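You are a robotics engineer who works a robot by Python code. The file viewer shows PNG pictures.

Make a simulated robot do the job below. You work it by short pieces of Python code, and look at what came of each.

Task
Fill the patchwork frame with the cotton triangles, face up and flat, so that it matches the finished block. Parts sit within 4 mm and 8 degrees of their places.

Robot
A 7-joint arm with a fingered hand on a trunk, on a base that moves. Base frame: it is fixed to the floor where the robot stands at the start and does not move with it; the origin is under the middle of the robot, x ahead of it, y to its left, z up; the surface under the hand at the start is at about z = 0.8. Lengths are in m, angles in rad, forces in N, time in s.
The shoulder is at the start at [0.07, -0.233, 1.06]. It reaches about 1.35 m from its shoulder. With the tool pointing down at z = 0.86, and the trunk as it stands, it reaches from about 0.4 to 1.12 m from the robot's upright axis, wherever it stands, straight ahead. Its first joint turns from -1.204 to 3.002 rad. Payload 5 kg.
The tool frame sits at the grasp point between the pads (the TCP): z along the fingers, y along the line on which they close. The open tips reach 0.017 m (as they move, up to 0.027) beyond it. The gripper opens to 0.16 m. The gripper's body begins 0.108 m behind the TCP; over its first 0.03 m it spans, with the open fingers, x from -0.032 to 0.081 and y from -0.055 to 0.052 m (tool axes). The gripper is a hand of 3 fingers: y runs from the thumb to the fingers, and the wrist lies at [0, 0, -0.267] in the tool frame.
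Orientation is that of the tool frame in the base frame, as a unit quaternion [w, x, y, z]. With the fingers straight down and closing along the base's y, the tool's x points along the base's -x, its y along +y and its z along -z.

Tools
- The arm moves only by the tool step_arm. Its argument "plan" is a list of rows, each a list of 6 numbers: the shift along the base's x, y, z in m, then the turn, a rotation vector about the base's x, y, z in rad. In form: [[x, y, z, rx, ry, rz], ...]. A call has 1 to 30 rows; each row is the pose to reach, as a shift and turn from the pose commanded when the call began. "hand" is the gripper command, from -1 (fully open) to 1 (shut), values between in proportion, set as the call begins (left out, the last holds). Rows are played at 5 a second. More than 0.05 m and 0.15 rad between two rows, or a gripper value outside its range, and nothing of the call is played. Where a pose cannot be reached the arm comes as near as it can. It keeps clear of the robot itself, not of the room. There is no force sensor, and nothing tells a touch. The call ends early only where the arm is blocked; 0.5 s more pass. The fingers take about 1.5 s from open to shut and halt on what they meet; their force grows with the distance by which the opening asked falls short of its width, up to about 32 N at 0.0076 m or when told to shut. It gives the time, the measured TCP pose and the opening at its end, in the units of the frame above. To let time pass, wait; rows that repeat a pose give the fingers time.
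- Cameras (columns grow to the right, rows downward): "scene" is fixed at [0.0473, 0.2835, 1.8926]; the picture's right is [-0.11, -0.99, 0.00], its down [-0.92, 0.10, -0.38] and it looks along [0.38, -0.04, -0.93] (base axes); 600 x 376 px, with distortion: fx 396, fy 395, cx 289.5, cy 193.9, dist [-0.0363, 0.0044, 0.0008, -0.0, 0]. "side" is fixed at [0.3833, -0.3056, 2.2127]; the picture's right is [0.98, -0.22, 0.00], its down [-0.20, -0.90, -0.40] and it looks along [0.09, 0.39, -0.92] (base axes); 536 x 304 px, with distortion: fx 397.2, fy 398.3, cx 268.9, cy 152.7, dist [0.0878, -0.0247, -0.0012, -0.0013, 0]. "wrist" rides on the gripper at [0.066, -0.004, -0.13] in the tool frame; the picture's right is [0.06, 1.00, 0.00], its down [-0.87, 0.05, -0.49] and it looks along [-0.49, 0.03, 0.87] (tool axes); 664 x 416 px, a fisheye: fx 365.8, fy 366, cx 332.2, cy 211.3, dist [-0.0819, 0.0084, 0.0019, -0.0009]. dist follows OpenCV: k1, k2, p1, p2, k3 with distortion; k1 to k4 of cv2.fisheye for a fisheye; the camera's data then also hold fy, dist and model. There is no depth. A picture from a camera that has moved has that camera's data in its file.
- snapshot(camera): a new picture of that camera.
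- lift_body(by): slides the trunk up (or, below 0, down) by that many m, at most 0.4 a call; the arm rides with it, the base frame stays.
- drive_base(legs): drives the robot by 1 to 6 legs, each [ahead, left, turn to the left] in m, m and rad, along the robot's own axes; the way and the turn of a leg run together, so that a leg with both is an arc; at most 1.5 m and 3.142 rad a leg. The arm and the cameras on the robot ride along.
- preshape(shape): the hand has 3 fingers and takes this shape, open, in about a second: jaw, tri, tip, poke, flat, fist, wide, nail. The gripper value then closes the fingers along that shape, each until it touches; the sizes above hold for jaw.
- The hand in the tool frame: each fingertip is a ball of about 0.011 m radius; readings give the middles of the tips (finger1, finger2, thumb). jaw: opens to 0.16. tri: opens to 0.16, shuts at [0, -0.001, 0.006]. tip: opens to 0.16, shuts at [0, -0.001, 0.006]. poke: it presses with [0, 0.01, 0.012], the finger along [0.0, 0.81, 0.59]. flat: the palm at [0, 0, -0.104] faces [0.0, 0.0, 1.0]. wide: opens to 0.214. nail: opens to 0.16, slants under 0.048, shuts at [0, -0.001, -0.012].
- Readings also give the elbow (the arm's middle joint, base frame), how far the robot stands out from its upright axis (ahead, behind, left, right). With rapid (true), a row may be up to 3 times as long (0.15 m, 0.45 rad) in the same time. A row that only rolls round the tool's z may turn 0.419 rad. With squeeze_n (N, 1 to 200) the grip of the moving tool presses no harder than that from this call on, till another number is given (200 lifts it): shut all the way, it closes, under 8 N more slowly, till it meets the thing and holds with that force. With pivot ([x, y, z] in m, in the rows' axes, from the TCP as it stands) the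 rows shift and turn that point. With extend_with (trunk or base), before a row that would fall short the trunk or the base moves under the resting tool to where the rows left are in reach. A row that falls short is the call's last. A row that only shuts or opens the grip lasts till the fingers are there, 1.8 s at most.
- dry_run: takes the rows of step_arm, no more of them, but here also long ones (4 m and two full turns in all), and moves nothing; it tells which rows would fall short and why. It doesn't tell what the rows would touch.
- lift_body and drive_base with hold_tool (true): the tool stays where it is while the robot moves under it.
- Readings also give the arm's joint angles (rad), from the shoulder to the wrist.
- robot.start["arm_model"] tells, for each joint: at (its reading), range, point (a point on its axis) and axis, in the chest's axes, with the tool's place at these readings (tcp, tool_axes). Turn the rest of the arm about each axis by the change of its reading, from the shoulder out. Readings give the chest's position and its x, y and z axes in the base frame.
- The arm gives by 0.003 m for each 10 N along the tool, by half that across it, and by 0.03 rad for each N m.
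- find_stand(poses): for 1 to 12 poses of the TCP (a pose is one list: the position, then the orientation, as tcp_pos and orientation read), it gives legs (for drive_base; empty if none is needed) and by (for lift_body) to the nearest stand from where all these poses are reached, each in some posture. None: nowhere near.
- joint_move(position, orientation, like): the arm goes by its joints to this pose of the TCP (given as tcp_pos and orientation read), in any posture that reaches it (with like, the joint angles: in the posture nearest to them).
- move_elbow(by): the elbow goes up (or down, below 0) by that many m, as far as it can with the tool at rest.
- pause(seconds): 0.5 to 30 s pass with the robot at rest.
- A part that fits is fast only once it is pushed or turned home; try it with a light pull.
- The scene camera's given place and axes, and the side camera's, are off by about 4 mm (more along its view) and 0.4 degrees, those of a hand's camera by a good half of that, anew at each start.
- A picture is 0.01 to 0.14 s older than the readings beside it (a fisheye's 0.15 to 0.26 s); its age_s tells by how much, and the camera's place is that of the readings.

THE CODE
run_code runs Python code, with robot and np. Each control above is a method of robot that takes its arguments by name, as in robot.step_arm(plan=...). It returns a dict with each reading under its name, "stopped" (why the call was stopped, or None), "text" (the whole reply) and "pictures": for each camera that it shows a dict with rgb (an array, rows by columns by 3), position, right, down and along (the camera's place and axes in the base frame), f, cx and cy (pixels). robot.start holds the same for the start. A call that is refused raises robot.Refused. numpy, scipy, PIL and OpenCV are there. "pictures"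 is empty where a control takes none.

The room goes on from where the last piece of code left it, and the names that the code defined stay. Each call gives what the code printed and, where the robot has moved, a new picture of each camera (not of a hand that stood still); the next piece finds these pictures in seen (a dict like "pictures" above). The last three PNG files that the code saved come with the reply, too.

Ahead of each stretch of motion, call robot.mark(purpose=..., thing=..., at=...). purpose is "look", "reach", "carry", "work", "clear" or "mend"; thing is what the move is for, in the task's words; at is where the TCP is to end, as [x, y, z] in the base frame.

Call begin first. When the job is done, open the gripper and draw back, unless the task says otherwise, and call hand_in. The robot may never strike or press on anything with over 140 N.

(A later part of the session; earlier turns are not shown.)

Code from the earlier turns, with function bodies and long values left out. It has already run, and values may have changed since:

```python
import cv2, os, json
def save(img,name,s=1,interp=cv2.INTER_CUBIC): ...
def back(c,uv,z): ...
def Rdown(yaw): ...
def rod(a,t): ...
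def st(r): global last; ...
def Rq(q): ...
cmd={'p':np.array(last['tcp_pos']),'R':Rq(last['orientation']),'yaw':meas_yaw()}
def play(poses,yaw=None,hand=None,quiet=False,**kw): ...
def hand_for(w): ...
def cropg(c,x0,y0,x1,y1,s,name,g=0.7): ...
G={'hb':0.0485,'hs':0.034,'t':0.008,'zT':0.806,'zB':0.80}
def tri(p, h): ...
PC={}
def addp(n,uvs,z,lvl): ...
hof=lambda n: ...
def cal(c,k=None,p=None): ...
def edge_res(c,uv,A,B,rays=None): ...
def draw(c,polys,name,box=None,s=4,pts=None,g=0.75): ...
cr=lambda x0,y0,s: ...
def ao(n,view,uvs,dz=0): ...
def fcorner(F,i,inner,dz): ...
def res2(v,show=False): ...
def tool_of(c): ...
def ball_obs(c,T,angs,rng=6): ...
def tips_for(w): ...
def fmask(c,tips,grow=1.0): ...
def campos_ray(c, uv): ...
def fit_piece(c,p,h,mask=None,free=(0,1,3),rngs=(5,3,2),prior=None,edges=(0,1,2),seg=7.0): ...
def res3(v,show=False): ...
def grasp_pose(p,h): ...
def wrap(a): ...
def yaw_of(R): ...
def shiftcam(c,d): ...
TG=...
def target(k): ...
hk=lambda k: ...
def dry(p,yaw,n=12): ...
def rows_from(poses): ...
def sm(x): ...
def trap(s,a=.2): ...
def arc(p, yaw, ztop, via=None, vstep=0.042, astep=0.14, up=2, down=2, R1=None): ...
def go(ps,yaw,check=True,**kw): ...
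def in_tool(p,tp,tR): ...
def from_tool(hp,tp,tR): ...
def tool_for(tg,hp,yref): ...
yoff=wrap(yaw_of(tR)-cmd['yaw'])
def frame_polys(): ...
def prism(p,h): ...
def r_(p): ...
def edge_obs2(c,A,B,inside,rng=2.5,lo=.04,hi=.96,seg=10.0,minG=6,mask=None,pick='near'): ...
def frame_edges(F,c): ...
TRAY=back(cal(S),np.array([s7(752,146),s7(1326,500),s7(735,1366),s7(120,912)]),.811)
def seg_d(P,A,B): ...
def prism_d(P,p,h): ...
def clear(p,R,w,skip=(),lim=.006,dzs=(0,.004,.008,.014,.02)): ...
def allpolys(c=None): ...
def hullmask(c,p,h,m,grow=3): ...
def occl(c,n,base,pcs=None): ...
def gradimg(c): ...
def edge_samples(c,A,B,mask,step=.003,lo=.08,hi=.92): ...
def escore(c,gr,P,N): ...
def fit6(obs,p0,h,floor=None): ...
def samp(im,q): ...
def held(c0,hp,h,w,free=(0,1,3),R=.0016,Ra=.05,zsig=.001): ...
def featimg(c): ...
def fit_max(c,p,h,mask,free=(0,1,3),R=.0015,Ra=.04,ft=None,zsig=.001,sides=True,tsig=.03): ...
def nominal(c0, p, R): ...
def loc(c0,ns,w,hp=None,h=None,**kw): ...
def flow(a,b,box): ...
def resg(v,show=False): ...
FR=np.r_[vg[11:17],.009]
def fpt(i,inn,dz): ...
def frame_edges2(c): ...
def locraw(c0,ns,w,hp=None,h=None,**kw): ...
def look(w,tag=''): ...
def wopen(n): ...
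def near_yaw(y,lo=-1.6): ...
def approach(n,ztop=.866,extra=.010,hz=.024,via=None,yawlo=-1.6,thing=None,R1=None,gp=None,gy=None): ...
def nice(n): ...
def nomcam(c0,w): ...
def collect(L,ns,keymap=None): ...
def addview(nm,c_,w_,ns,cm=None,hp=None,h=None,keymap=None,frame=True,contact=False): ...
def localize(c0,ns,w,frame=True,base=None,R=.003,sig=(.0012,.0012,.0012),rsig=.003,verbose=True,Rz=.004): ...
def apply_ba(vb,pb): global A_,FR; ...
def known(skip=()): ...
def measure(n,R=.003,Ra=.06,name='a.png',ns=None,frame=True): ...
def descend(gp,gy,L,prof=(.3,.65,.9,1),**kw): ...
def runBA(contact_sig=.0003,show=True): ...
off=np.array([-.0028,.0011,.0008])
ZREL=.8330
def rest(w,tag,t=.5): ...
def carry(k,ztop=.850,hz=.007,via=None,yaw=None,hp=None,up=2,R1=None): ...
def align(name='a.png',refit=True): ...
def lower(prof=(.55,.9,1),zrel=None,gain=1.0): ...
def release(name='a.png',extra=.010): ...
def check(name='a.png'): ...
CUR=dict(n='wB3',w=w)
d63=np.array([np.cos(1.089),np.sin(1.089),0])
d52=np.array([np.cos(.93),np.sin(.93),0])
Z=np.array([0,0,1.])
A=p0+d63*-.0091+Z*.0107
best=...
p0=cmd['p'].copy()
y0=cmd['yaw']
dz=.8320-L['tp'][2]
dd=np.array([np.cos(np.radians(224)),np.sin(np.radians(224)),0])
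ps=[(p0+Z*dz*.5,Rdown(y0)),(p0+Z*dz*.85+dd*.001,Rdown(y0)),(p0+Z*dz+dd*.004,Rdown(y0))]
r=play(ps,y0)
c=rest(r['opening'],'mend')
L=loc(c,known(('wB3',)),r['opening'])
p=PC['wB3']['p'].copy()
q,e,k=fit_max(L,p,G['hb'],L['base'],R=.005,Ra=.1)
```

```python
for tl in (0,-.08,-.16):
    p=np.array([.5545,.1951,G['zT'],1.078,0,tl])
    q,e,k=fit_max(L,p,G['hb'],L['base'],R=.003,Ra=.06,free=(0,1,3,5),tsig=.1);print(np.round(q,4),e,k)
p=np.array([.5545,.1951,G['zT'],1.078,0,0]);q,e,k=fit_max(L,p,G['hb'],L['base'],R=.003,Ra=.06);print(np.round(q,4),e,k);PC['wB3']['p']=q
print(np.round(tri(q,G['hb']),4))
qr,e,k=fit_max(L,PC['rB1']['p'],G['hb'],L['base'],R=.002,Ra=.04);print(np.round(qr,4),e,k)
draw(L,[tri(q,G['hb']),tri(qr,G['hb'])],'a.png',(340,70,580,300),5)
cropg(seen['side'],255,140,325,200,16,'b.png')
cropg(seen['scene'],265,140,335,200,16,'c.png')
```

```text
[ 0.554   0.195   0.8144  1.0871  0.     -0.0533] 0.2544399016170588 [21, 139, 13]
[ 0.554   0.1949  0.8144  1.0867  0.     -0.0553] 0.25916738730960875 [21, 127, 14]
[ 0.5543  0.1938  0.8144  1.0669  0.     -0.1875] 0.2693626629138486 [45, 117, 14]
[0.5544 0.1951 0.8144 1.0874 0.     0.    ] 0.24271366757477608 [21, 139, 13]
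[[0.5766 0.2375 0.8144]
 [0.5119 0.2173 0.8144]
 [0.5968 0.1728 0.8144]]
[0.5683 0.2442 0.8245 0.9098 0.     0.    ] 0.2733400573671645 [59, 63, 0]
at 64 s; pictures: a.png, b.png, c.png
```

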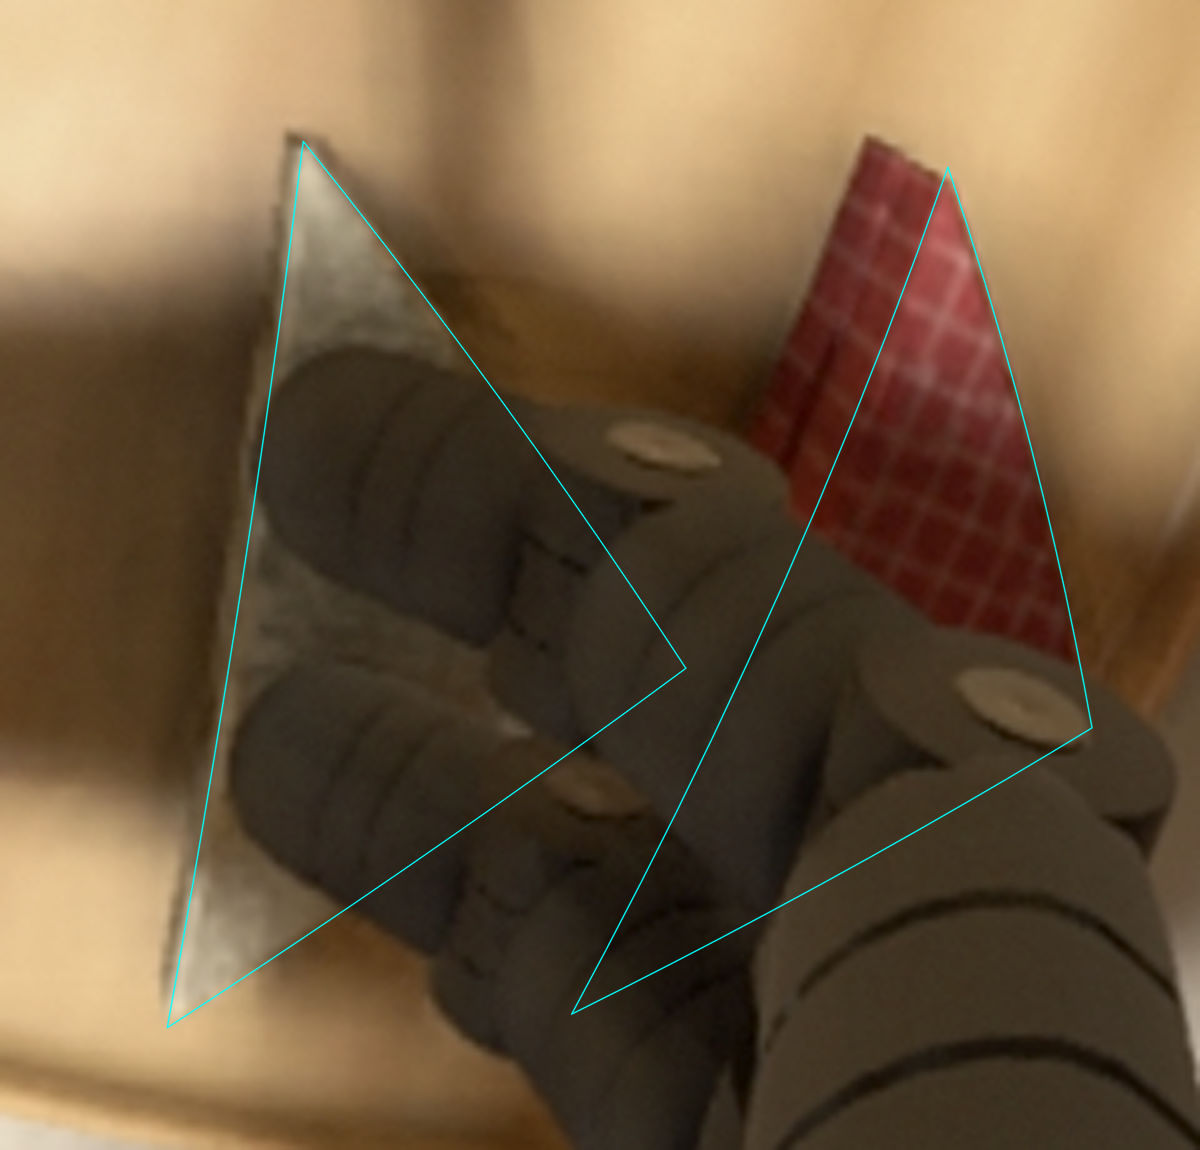

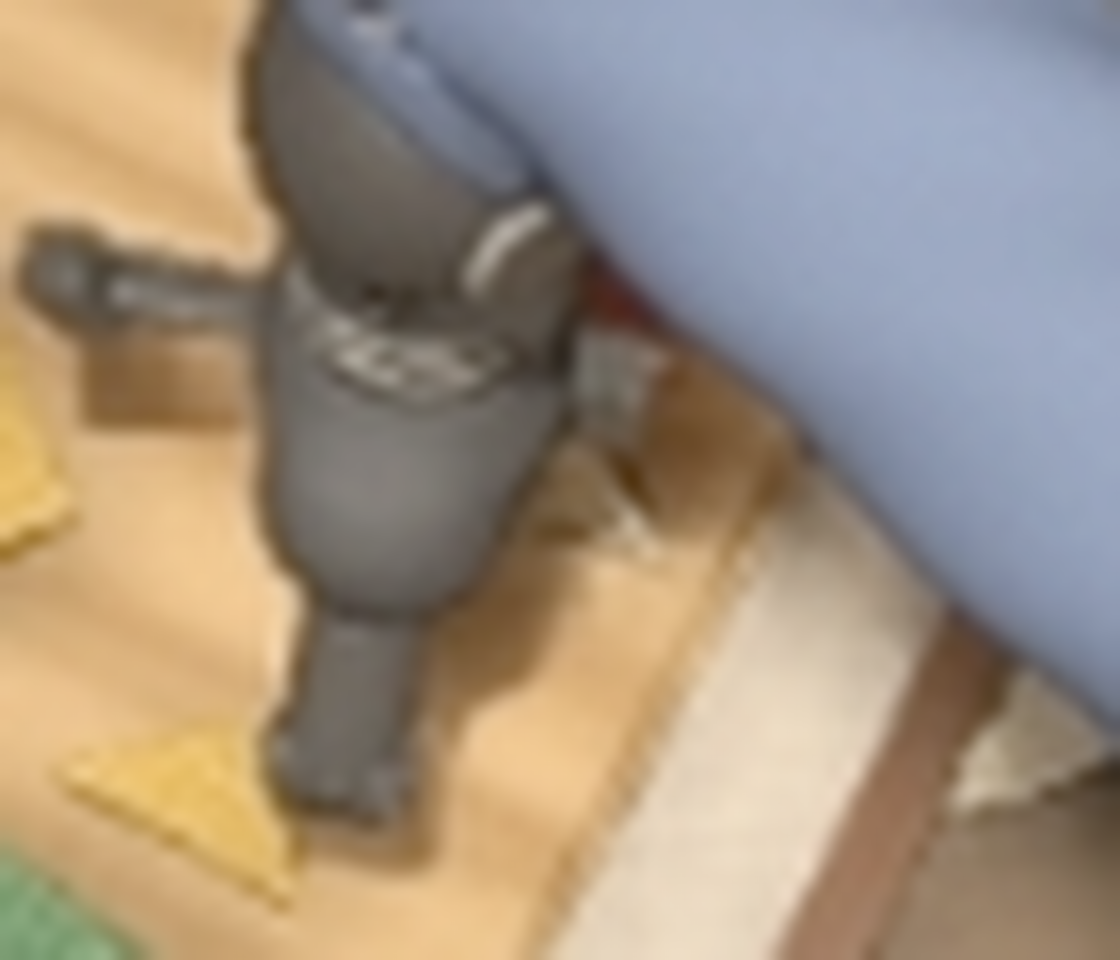

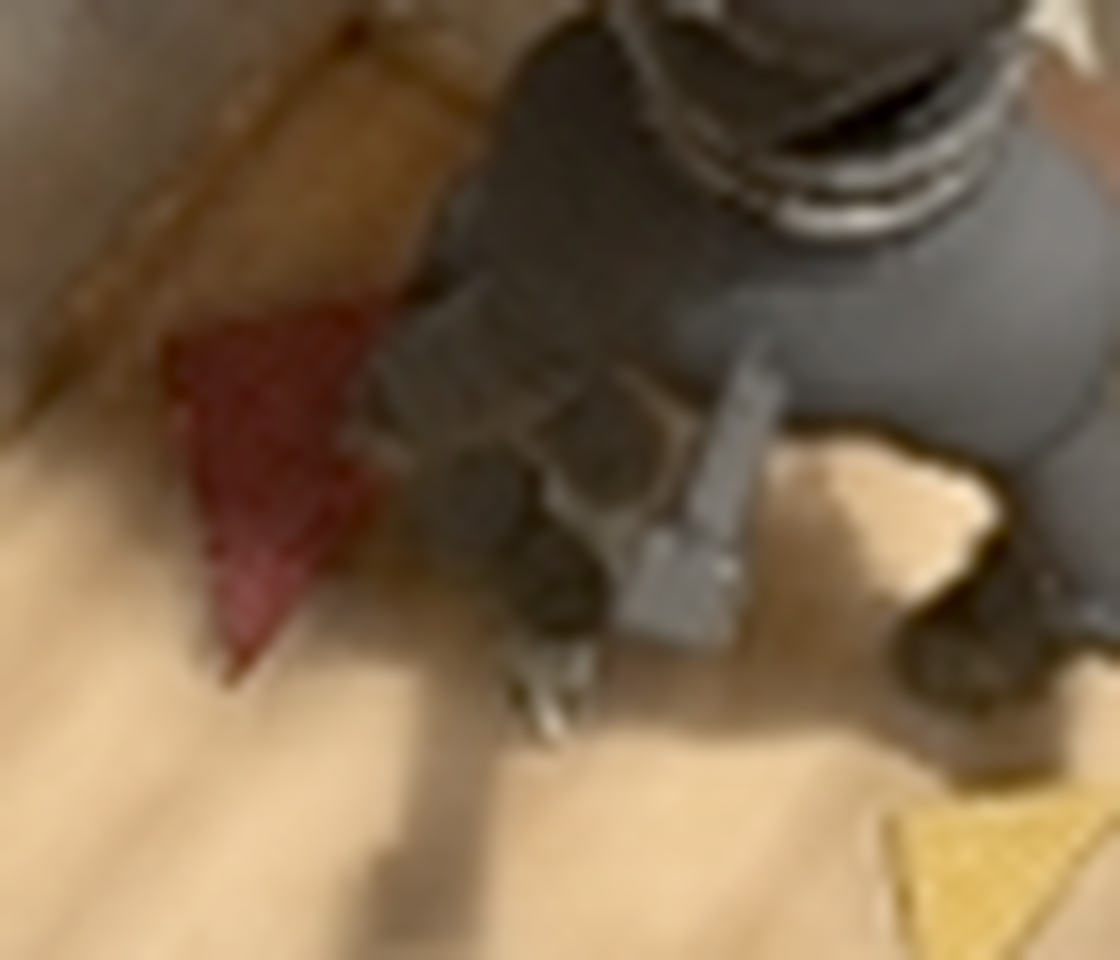

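```python
def plan_img(name='b.png',extra=()):
    S=4000;im=np.full((1000,1000,3),235,np.uint8)
    Rz=rod(np.array([0,0,1.]),-FR[2])[:2,:2]
    tr=lambda P:np.round((((np.asarray(P)[...,:2]-FR[:2])@Rz.T)*[S,-S]+500)*16).astype(np.int32)
    col={'w':(250,250,240),'r':(240,170,170),'y':(245,225,140),'g':(160,215,170),'b':(160,180,235)}
    for k in TG:
        t=target(k);h=G['hb'] if TG[k][0][1]=='B' else G['hs'];X=tri(t,h);cv2.fillPoly(im,[tr(X)],col[k[0]],cv2.LINE_AA,4);cv2.polylines(im,[tr(X)],True,(150,150,150),1,cv2.LINE_AA,4)
        cv2.putText(im,k,tuple(int(x) for x in tr(X.mean(0))//16-[20,-5]),0,.6,(0,0,0),1,cv2.LINE_AA)
    for P in frame_polys(): cv2.polylines(im,[tr(P)],True,(120,60,20),1,cv2.LINE_AA,4)
    for n,v_ in PC.items():
        if v_.get('in'): cv2.polylines(im,[tr(tri(v_['p'],hof(n)))],True,(255,0,0),1,cv2.LINE_AA,4)
    for P in extra: cv2.polylines(im,[tr(P)],True,(0,0,255),1,cv2.LINE_AA,4)
    save(im,name)
print(TG['rBa'],TG['wF'],FR)
try: plan_img()
except Exception as e: print(e)
```

```text
('rB', (1, 2), (0.5, 2.5)) ('wS', (1.5, 2.5), (1.5, 3)) [ 0.69980727 -0.000038   -0.71102152  0.25094994  0.21167766  0.81233757  0.00960408]
at 64 s; pictures: b.png
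```

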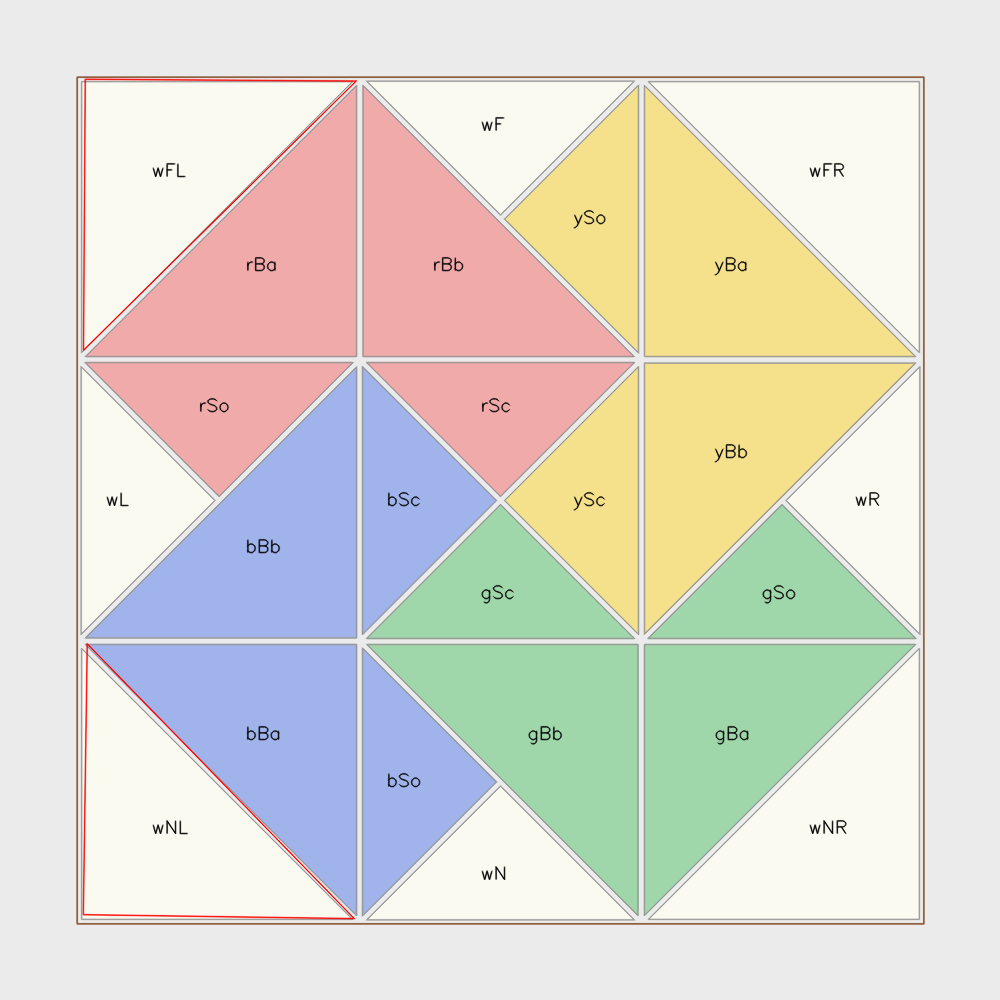

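```python
PC['rB1']['p']=qr
GZ=.0092
def approach(n,ztop=.866,extra=.010,hz=.024,via=None,yawlo=-1.6,thing=None,R1=None,gp=None,gy=None,up=2,down=2,purpose='reach'):
    if gp is None:
        gp,gy=grasp_pose(PC[n]['p'],hof(n));gy=near_yaw(gy,yawlo);gp[2]=PC[n]['p'][2]+GZ
    p=gp+[0,0,hz];w=wopen(n)+extra;CUR.update(n=n,w=w,gy=gy)
    robot.mark(purpose=purpose,thing=thing or nice(n),at=gp.tolist())
    ps=arc(p-off,gy-yoff,max(ztop,p[2]-off[2]),via=via,R1=R1,up=up,down=down);t=robot.dry_run(plan=rows_from(ps))['text']
    if not t.startswith('every'): raise RuntimeError(t)
    r=go(ps,gy-yoff,check=False,hand=hand_for(w));CUR['hov']=rest(w,'hover');return CUR['hov']
def measure(n,R=.003,Ra=.06,name='a.png',ns=None,frame=True):
    L=loc(CUR['hov'],known((n,)) if ns is None else ns,CUR['w'],frame=frame,sig=(.002,.002,.002));m=occl(L,n,L['base']);ft=featimg(L)
    p,e,k=fit_max(L,PC[n]['p'],hof(n),m,R=R,Ra=Ra,ft=ft);pz,ez,_=fit_max(L,p,hof(n),m,R=.0008,Ra=.01,ft=ft,free=(0,1,2,3),zsig=.003)
    print(n,'moved',np.round((p-PC[n]['p'])[:4]*1e3,1),round(e,3),k,'z by size',round((pz[2]-p[2])*1e3,1),'tp',np.round(L['tp'],4));PC[n]['p']=p;CUR['L']=L
    gp,gy=grasp_pose(p,hof(n));gp[2]=p[2]+GZ;print('clear',clear(gp,Rdown(gy),CUR['w'],skip=(n,),lim=.003))
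    return draw(L,allpolys(L),name,(100,0,580,340),3)
def grip(n,dz=0.,dy=0.,dx=0.,prof=(.3,.65,.9,1),purpose='reach'):
    p=PC[n]['p'];gp,gy=grasp_pose(p,hof(n));gp[2]=p[2]+GZ+dz;gp+=Rdown(gy).apply([dx,dy,0])
    robot.mark(purpose=purpose,thing=nice(n),at=gp.tolist())
    descend(gp,gy,CUR['L'],prof=prof)
    r=play([(cmd['p'],cmd['R'])]*2,hand=1,squeeze_n=1);print(r['fingertips'])
    CUR['hp']=np.array([0,-(hof(n)/2-.0046),.0098+dz*-1,0]);return r
approach('rB1',ztop=.858,hz=.022,up=1,down=1)
im=measure('rB1')
```

```text
t 65.8 stopped None tcp [0.5811, 0.2575, 0.8569] q [-0.001, 0.325, 0.946, -0.002] open 0.0458 elbow uvz [0.6035 0.3576 1.3688] J [1.6, 0.815, -1.948, 1.876, -1.229, -0.086, 2.573]
loc [0. 1. 1.] [ 0.8 -0.7  0.7  2.5  7.5  1. ] sd [0.22 0.17 0.17] n 116 med 0.39 []
rB1 moved [1.4 0.2 0.  2.8] 0.364 [120, 88, 61] z by size 0.8 tp [0.5807 0.2584 0.8564]
clear {(2, 'wB3'): 2.3}
at 66 s; pictures: scene, wrist, side, a.png
```

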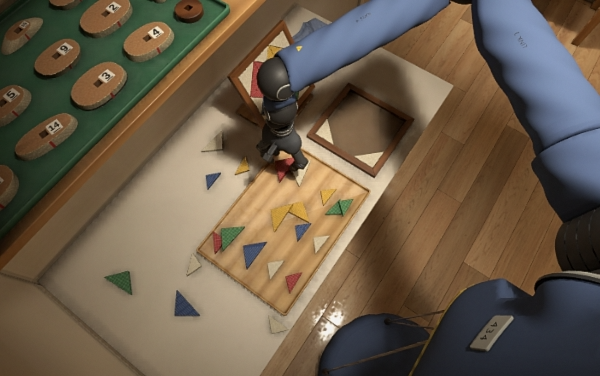

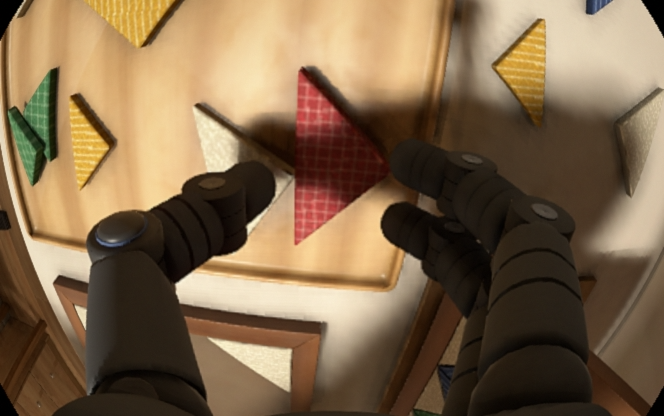

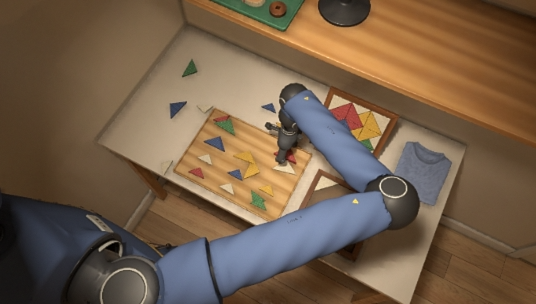

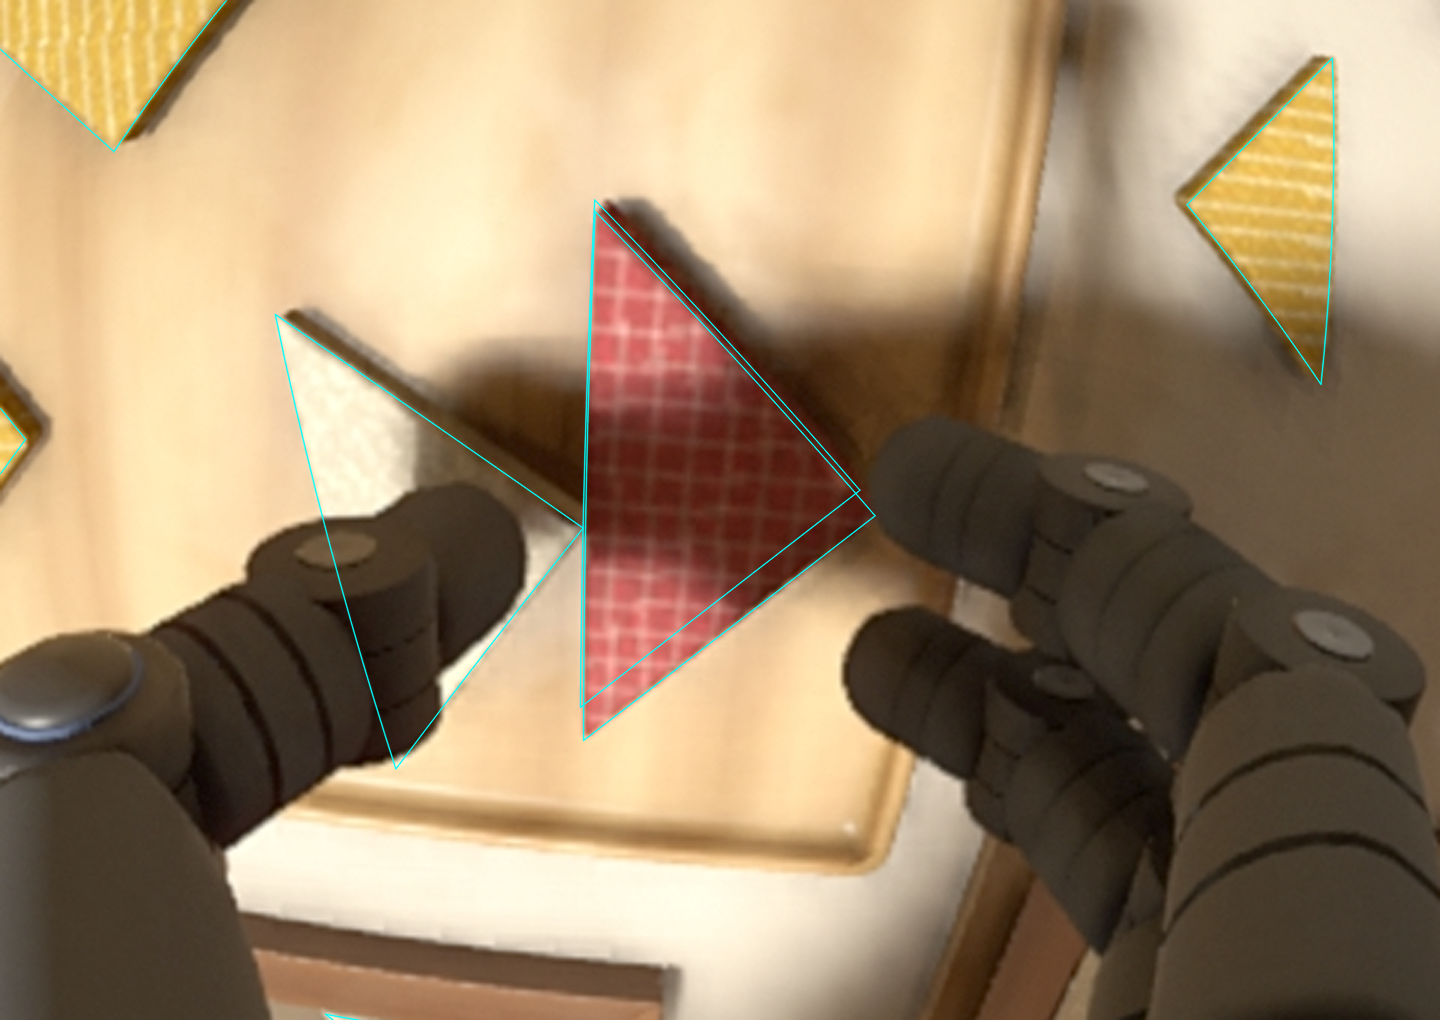

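```python
r=grip('rB1')
if .029<r['opening']<.037:
    im=carry('rBb',ztop=.858,yaw=np.radians(94))
```

```text
t 67.5 stopped None tcp [0.5818, 0.26, 0.8343] q [0.0, 0.325, 0.946, -0.001] open 0.0458 elbow uvz [0.5983 0.3601 1.3541] J [1.569, 0.806, -1.951, 1.85, -1.206, -0.106, 2.555]
t 68.6 stopped None tcp [0.5819, 0.2601, 0.8345] q [0.0, 0.325, 0.946, -0.001] open 0.0327 elbow uvz [0.5983 0.3601 1.3541] J [1.569, 0.806, -1.951, 1.85, -1.206, -0.108, 2.555]
[[0.0145, 0.0248, 0.0062], [-0.0148, 0.027, 0.0064], [-0.0004, -0.0305, 0.0056]]
t 73.8 stopped None tcp [0.7268, 0.0515, 0.8397] q [0.0, 0.732, -0.681, -0.002] open 0.0318 elbow uvz [0.7268 0.1915 1.3861] J [1.73, 1.182, -2.149, 1.855, -1.138, -0.065, -0.133]
held [ -1.  -19.5   9.8  -8.2] 0.372 z free [ -0.3 -19.7   8.1  -7.2] 0.382 apex x -1.4
loc [ 1.  0. -1.] [ 0.5 -0.1 -1.2  4.  -2.3 -5.7] sd [0.2  0.12 0.11] n 149 med 0.17 []
err xy [0.65 0.83] yaw -14.0 tp [0.7262 0.0516 0.8388]
at 74 s; pictures: scene, wrist, side, a.png
```

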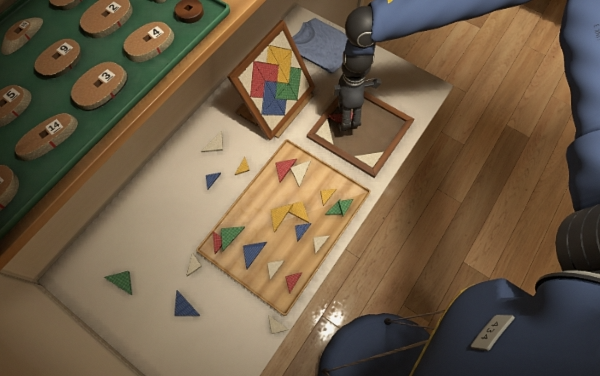

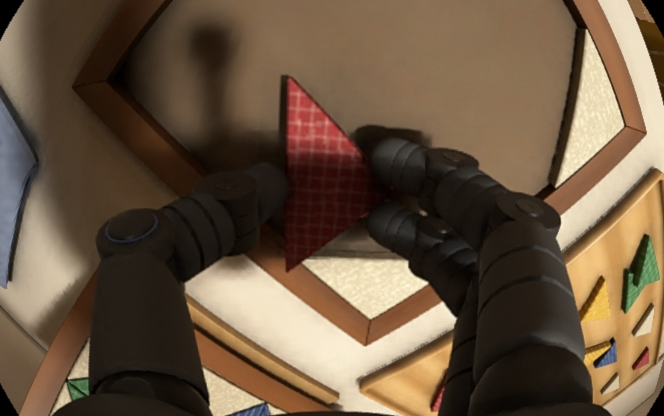

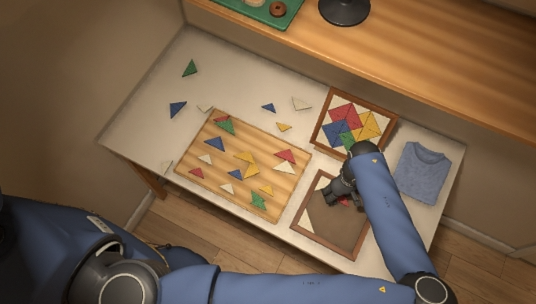

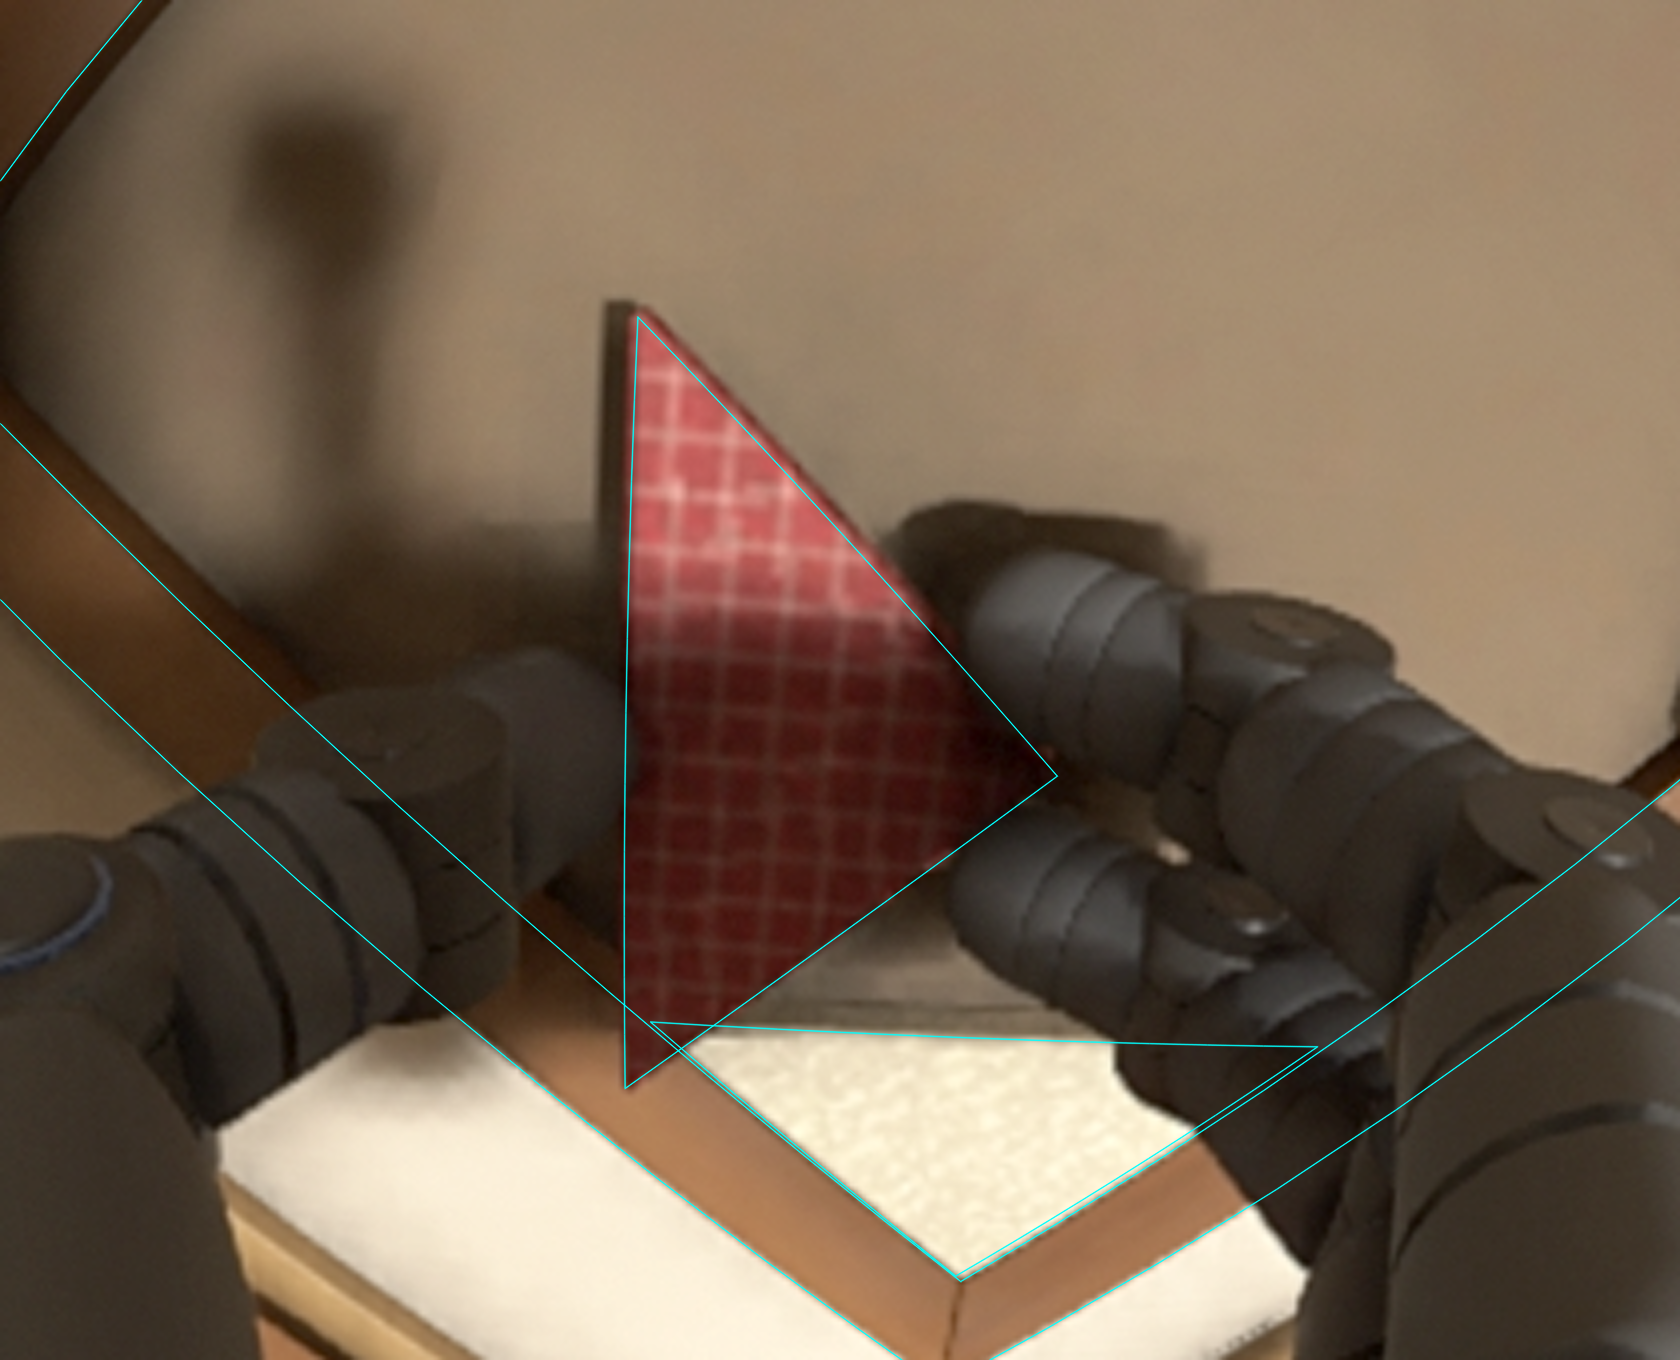

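```python
def align(name='a.png',refit=True,zs=.0016):
    n,k,w=CUR['n'],CUR['k'],CUR['wh'];c=CUR['pic'];h=hof(n);tg=target(k)+CUR.get('bias',0)
    if refit:
        h0=CUR['hp'][:4].copy()
        hz_,e,im=held(c,h0,h,w,free=(0,1,2,3),zsig=.005);hp,e2,im=held(c,h0,h,w,free=(0,1,2,3),zsig=zs);print('held',np.round(hp[:4]*1e3,1),e2,'z free',np.round(hz_[:4]*1e3,1),e,'apex x',round((hp[0]+hp[3]*h)*1e3,1))
        CUR['hp']=hp[:4]
    hp=CUR['hp'];L=loc(c,known((n,)),w,hp,h);CUR['L']=L;pw=from_tool(hp,L['tp'],L['tR']);CUR['pw']=pw;err=pw-tg;err[3]=wrap(err[3]);CUR['err']=err
    print('err xy',np.round(err[:2]*1e3,2),'yaw',round(err[3]*1e3,1),'tp',np.round(L['tp'],4))
    if name: return draw(L,frame_polys()+[tri(v_['p'],hof(m)) for m,v_ in PC.items() if v_.get('in')]+[tri(pw,h)],name,(130,0,550,340),3)
def lower(prof=(.55,.9,1),zrel=None,gain=1.0,k_=1.8):
    n,k=CUR['n'],CUR['k'];L=CUR['L'];tg=target(k)+CUR.get('bias',0);tpos,ty=tool_for(tg,CUR['hp'],cmd['yaw']);tpos[2]=zrel or ZREL
    d=(tpos-L['tp'])*gain;dy=wrap(ty-yaw_of(L['tR']));p0=cmd['p'].copy();y0=cmd['yaw']
    robot.mark(purpose='carry',thing=nice(n),at=tpos.tolist())
    ps=[(p0+d*np.array([min(1,s*k_)]*2+[s]),Rdown(y0+dy*min(1,s*k_))) for s in prof];play(ps,y0+dy)
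    CUR['pic']=rest(CUR['wh'],'low');align(None,refit=False)
    h=hof(n);X=tri(CUR['pw'],h)[:,:2]-tri(tg,h)[:,:2];CUR['worst']=np.linalg.norm(X,axis=1).max();print('worst corner mm',round(CUR['worst']*1e3,2));return CUR['worst']
CUR['hp']=np.array([0,-.0193,.0092,0]);im=align(None)
lower(prof=(.25,.6,.9,1),zrel=.8227,k_=4)
im=align('a.png')
```

```text
held [ -0.4 -19.6   8.3  -7.1] 0.382 z free [ -0.2 -19.7   7.9  -6.8] 0.384 apex x -0.7
loc [ 1.  0. -1.] [ 0.5 -0.1 -1.2  4.  -2.3 -5.7] sd [0.2  0.12 0.11] n 149 med 0.17 []
err xy [0.81 0.15] yaw -12.9 tp [0.7262 0.0516 0.8388]
t 76.0 stopped None tcp [0.7271, 0.0518, 0.8248] q [-0.001, 0.736, -0.677, -0.002] open 0.0318 elbow uvz [0.7263 0.1974 1.3795] J [1.703, 1.175, -2.15, 1.841, -1.114, -0.073, -0.154]
loc [ 1.   0.5 -1. ] [ 1.  -0.3 -0.5  4.3 -1.6 -4.7] sd [0.17 0.1  0.09] n 160 med 0.18 []
err xy [ 0.52 -0.07] yaw 1.0 tp [0.726  0.0511 0.8234]
worst corner mm 0.58
held [ -0.6 -19.6   9.5  -4.4] 0.396 z free [ -0.9 -19.5  10.2  -6. ] 0.399 apex x -0.9
loc [ 1.   0.5 -1. ] [ 1.  -0.3 -0.5  4.3 -1.6 -4.7] sd [0.17 0.1  0.09] n 160 med 0.18 []
err xy [0.42 0.22] yaw 3.8 tp [0.726  0.0511 0.8234]
at 77 s; pictures: scene, wrist, side, a.png
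```

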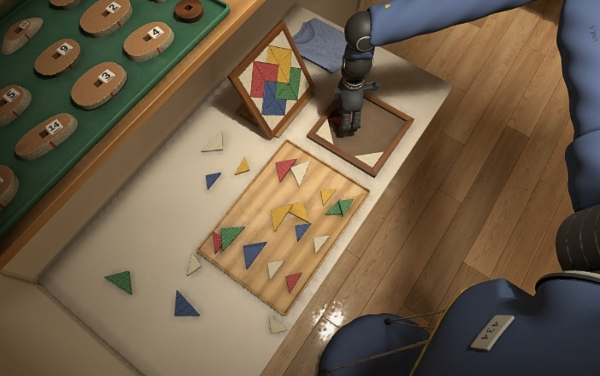

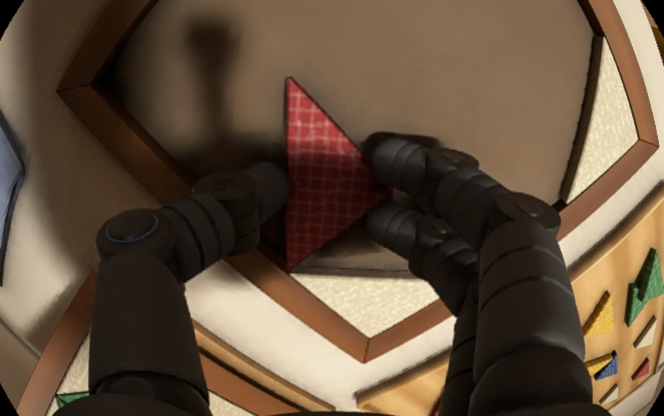

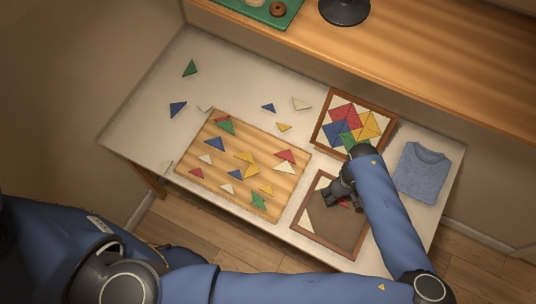

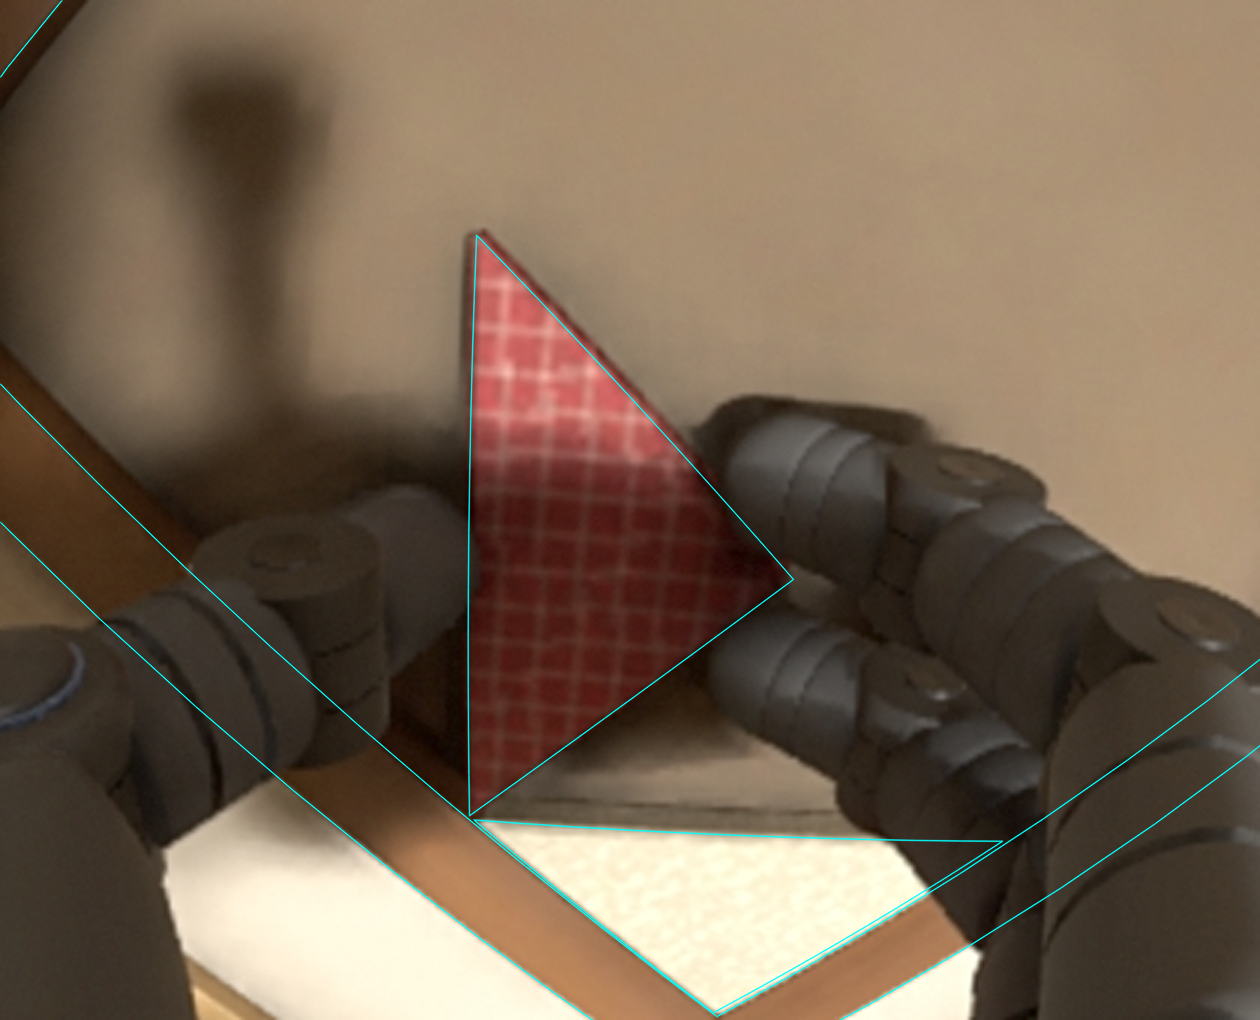

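```python
im=release()
```

```text
t 77.7 stopped None tcp [0.7275, 0.0508, 0.8246] q [0.0, 0.736, -0.677, -0.002] open 0.043 elbow uvz [0.7263 0.1974 1.3795] J [1.703, 1.176, -2.15, 1.841, -1.114, -0.072, -0.155]
loc [ 1.5 -0.5 -1. ] [ 1.3 -1.2 -0.7  3.9 -1.  -5. ] sd [0.17 0.1  0.09] n 164 med 0.17 []
placed rBb err [0.28 0.25] 7.2 slide in tool axes [-0.04  0.14] 3.4 z by size 1.8 0.401 0.415
at 78 s; pictures: scene, wrist, side, a.png
```

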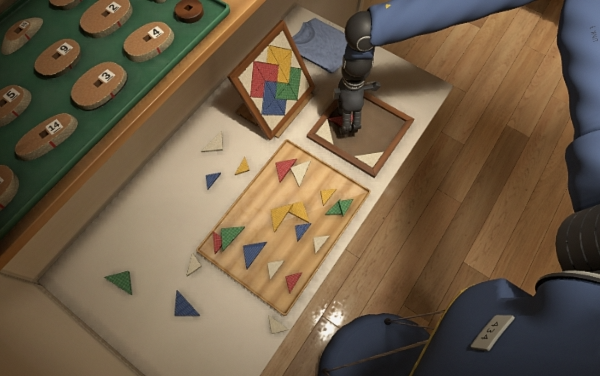

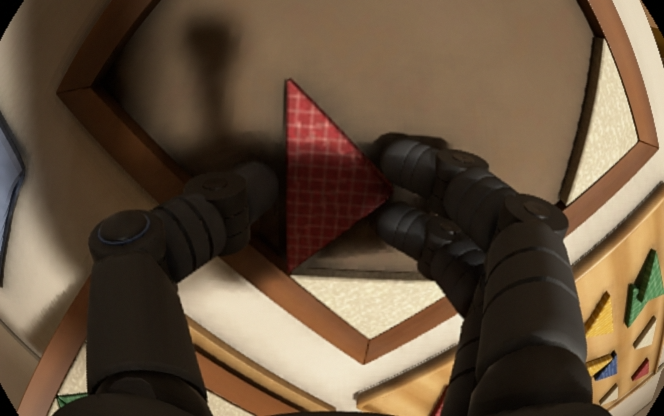

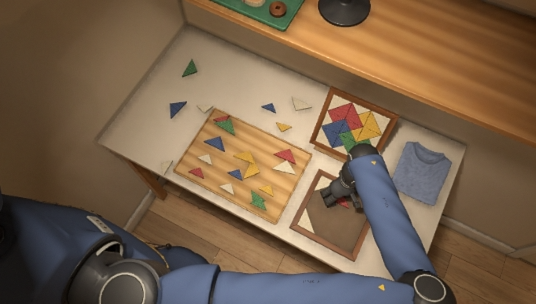

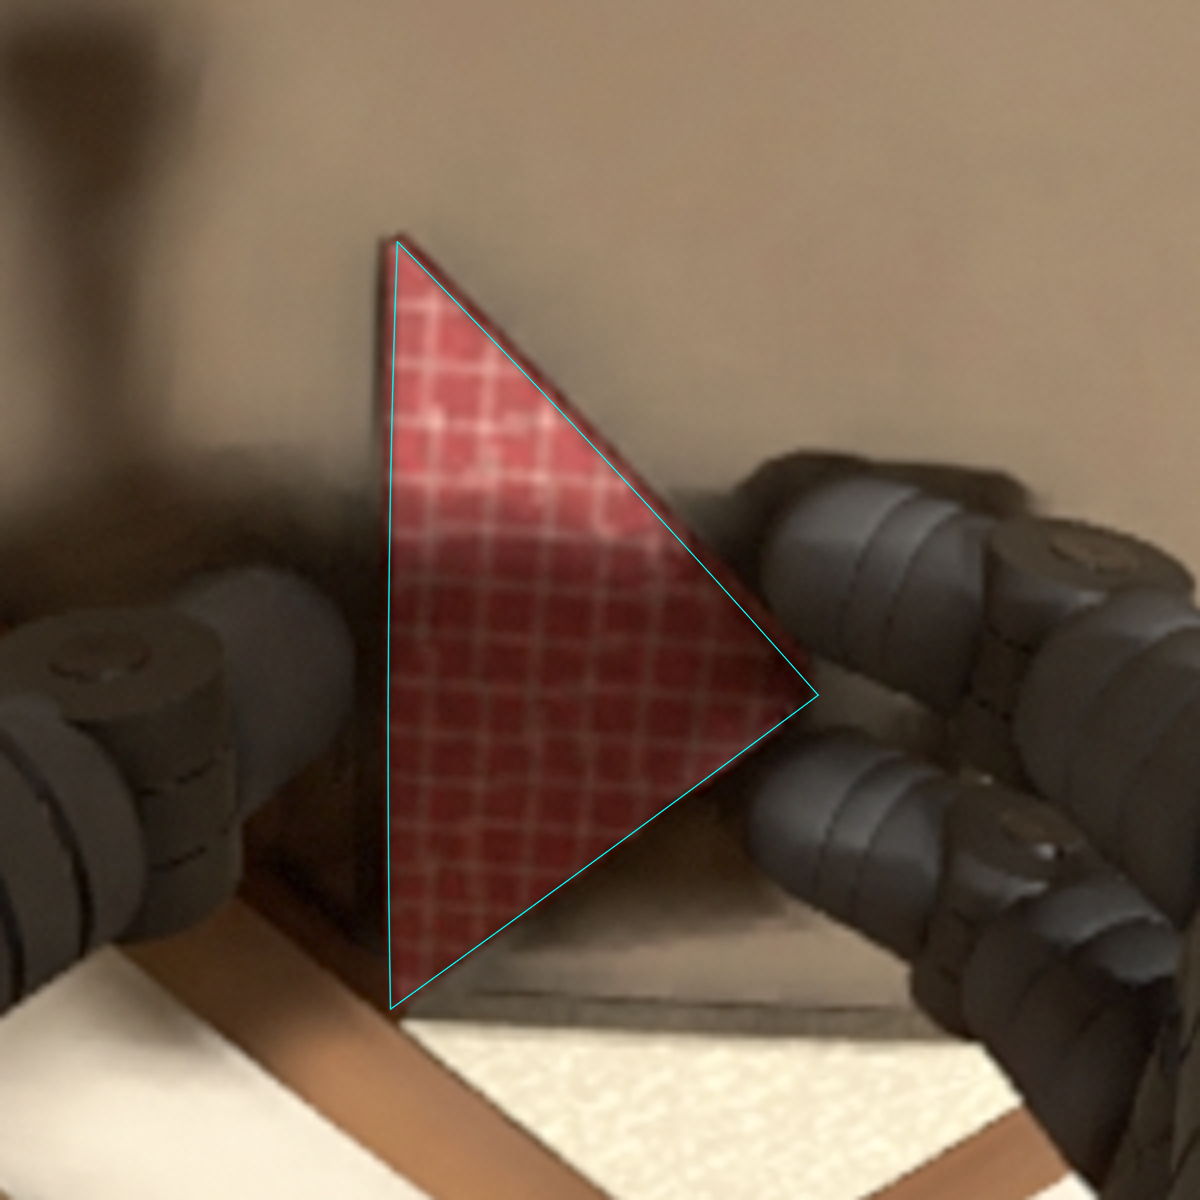

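```python
PC['wB3']['p']=q.copy();PC['rB2']['p']=np.r_[0.5690,0.2443,G['zT'],.911,0,0]
gp,gy=grasp_pose(PC['rB2']['p'],G['hb']);gp[2]=G['zT']+GZ
approach('rB2',ztop=.858,extra=.0055,hz=.022,gp=gp+Rdown(gy).apply([.009,.003,0]),gy=gy)
im=measure('rB2');L=CUR['L']
qw,e,k=fit_max(L,PC['wB3']['p'],G['hb'],L['base'],R=.002);print(np.round(qw-PC['wB3']['p'],4),e,k);PC['wB3']['p']=qw
gp,gy=grasp_pose(PC['rB2']['p'],G['hb']);gp[2]=G['zT']+GZ;print(last['fingertips'])
for dx,dy,dz in ((9,3,12),(9,3,9),(8,3,7),(7,3,5.5),(3.5,1.5,2.5),(0,0,0)):
    print(dx,dy,dz,clear(gp+Rdown(gy).apply([dx*1e-3,dy*1e-3,-dz*1e-3]),Rdown(gy),CUR['w'],lim=.004))
im=draw(L,allpolys(L)+[TRAY],'a.png',(100,0,580,340),3)
```

```text
t 82.9 stopped None tcp [0.5759, 0.2652, 0.8464] q [0.0, 0.325, 0.946, -0.003] open 0.0412 elbow uvz [0.5979 0.3613 1.3468] J [1.552, 0.806, -1.895, 1.857, -1.255, -0.11, 2.566]
loc [ 0.5 -0.5  1. ] [ 0.9 -1.7  0.5 -0.2  5.6  4.4] sd [0.19 0.17 0.13] n 126 med 0.41 []
rB2 moved [-0.3 -0.5  0.  -5.6] 0.374 [124, 88, 62] z by size 0.4 tp [0.5761 0.2653 0.8461]
clear {(0, 'rim'): 2.3, (1, 'rim'): 1.0, (2, 'wB3'): -7.8}
[-0.0003  0.0004  0.      0.0095  0.      0.    ] 0.2980007345075393 [69, 25, 0]
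[[0.0149, 0.0315, 0.0077], [-0.0155, 0.0321, 0.0069], [0.0003, -0.0329, 0.0047]]
9 3 12 {}
9 3 9 {(1, 'rB2'): 3.7, (2, 'wB3'): 3.9}
8 3 7 {(1, 'rB2'): 2.5, (2, 'wB3'): 1.7, (2, 'rB2'): 3.8}
7 3 5.5 {(0, 'rim'): 4.0, (1, 'rB2'): 2.0, (1, 'rim'): 3.0, (2, 'wB3'): 0.0, (2, 'rB2'): 2.8}
3.5 1.5 2.5 {(0, 'rim'): 2.7, (1, 'rB2'): 1.5, (1, 'rim'): 1.5, (2, 'wB3'): -4.5, (2, 'rB2'): 2.4}
0 0 0 {(0, 'rB2'): 2.0, (0, 'rim'): 2.3, (1, 'rB2'): 2.0, (1, 'rim'): 1.0, (2, 'wB3'): -7.8, (2, 'rB2'): 2.8}
at 83 s; pictures: scene, wrist, side, a.png
```

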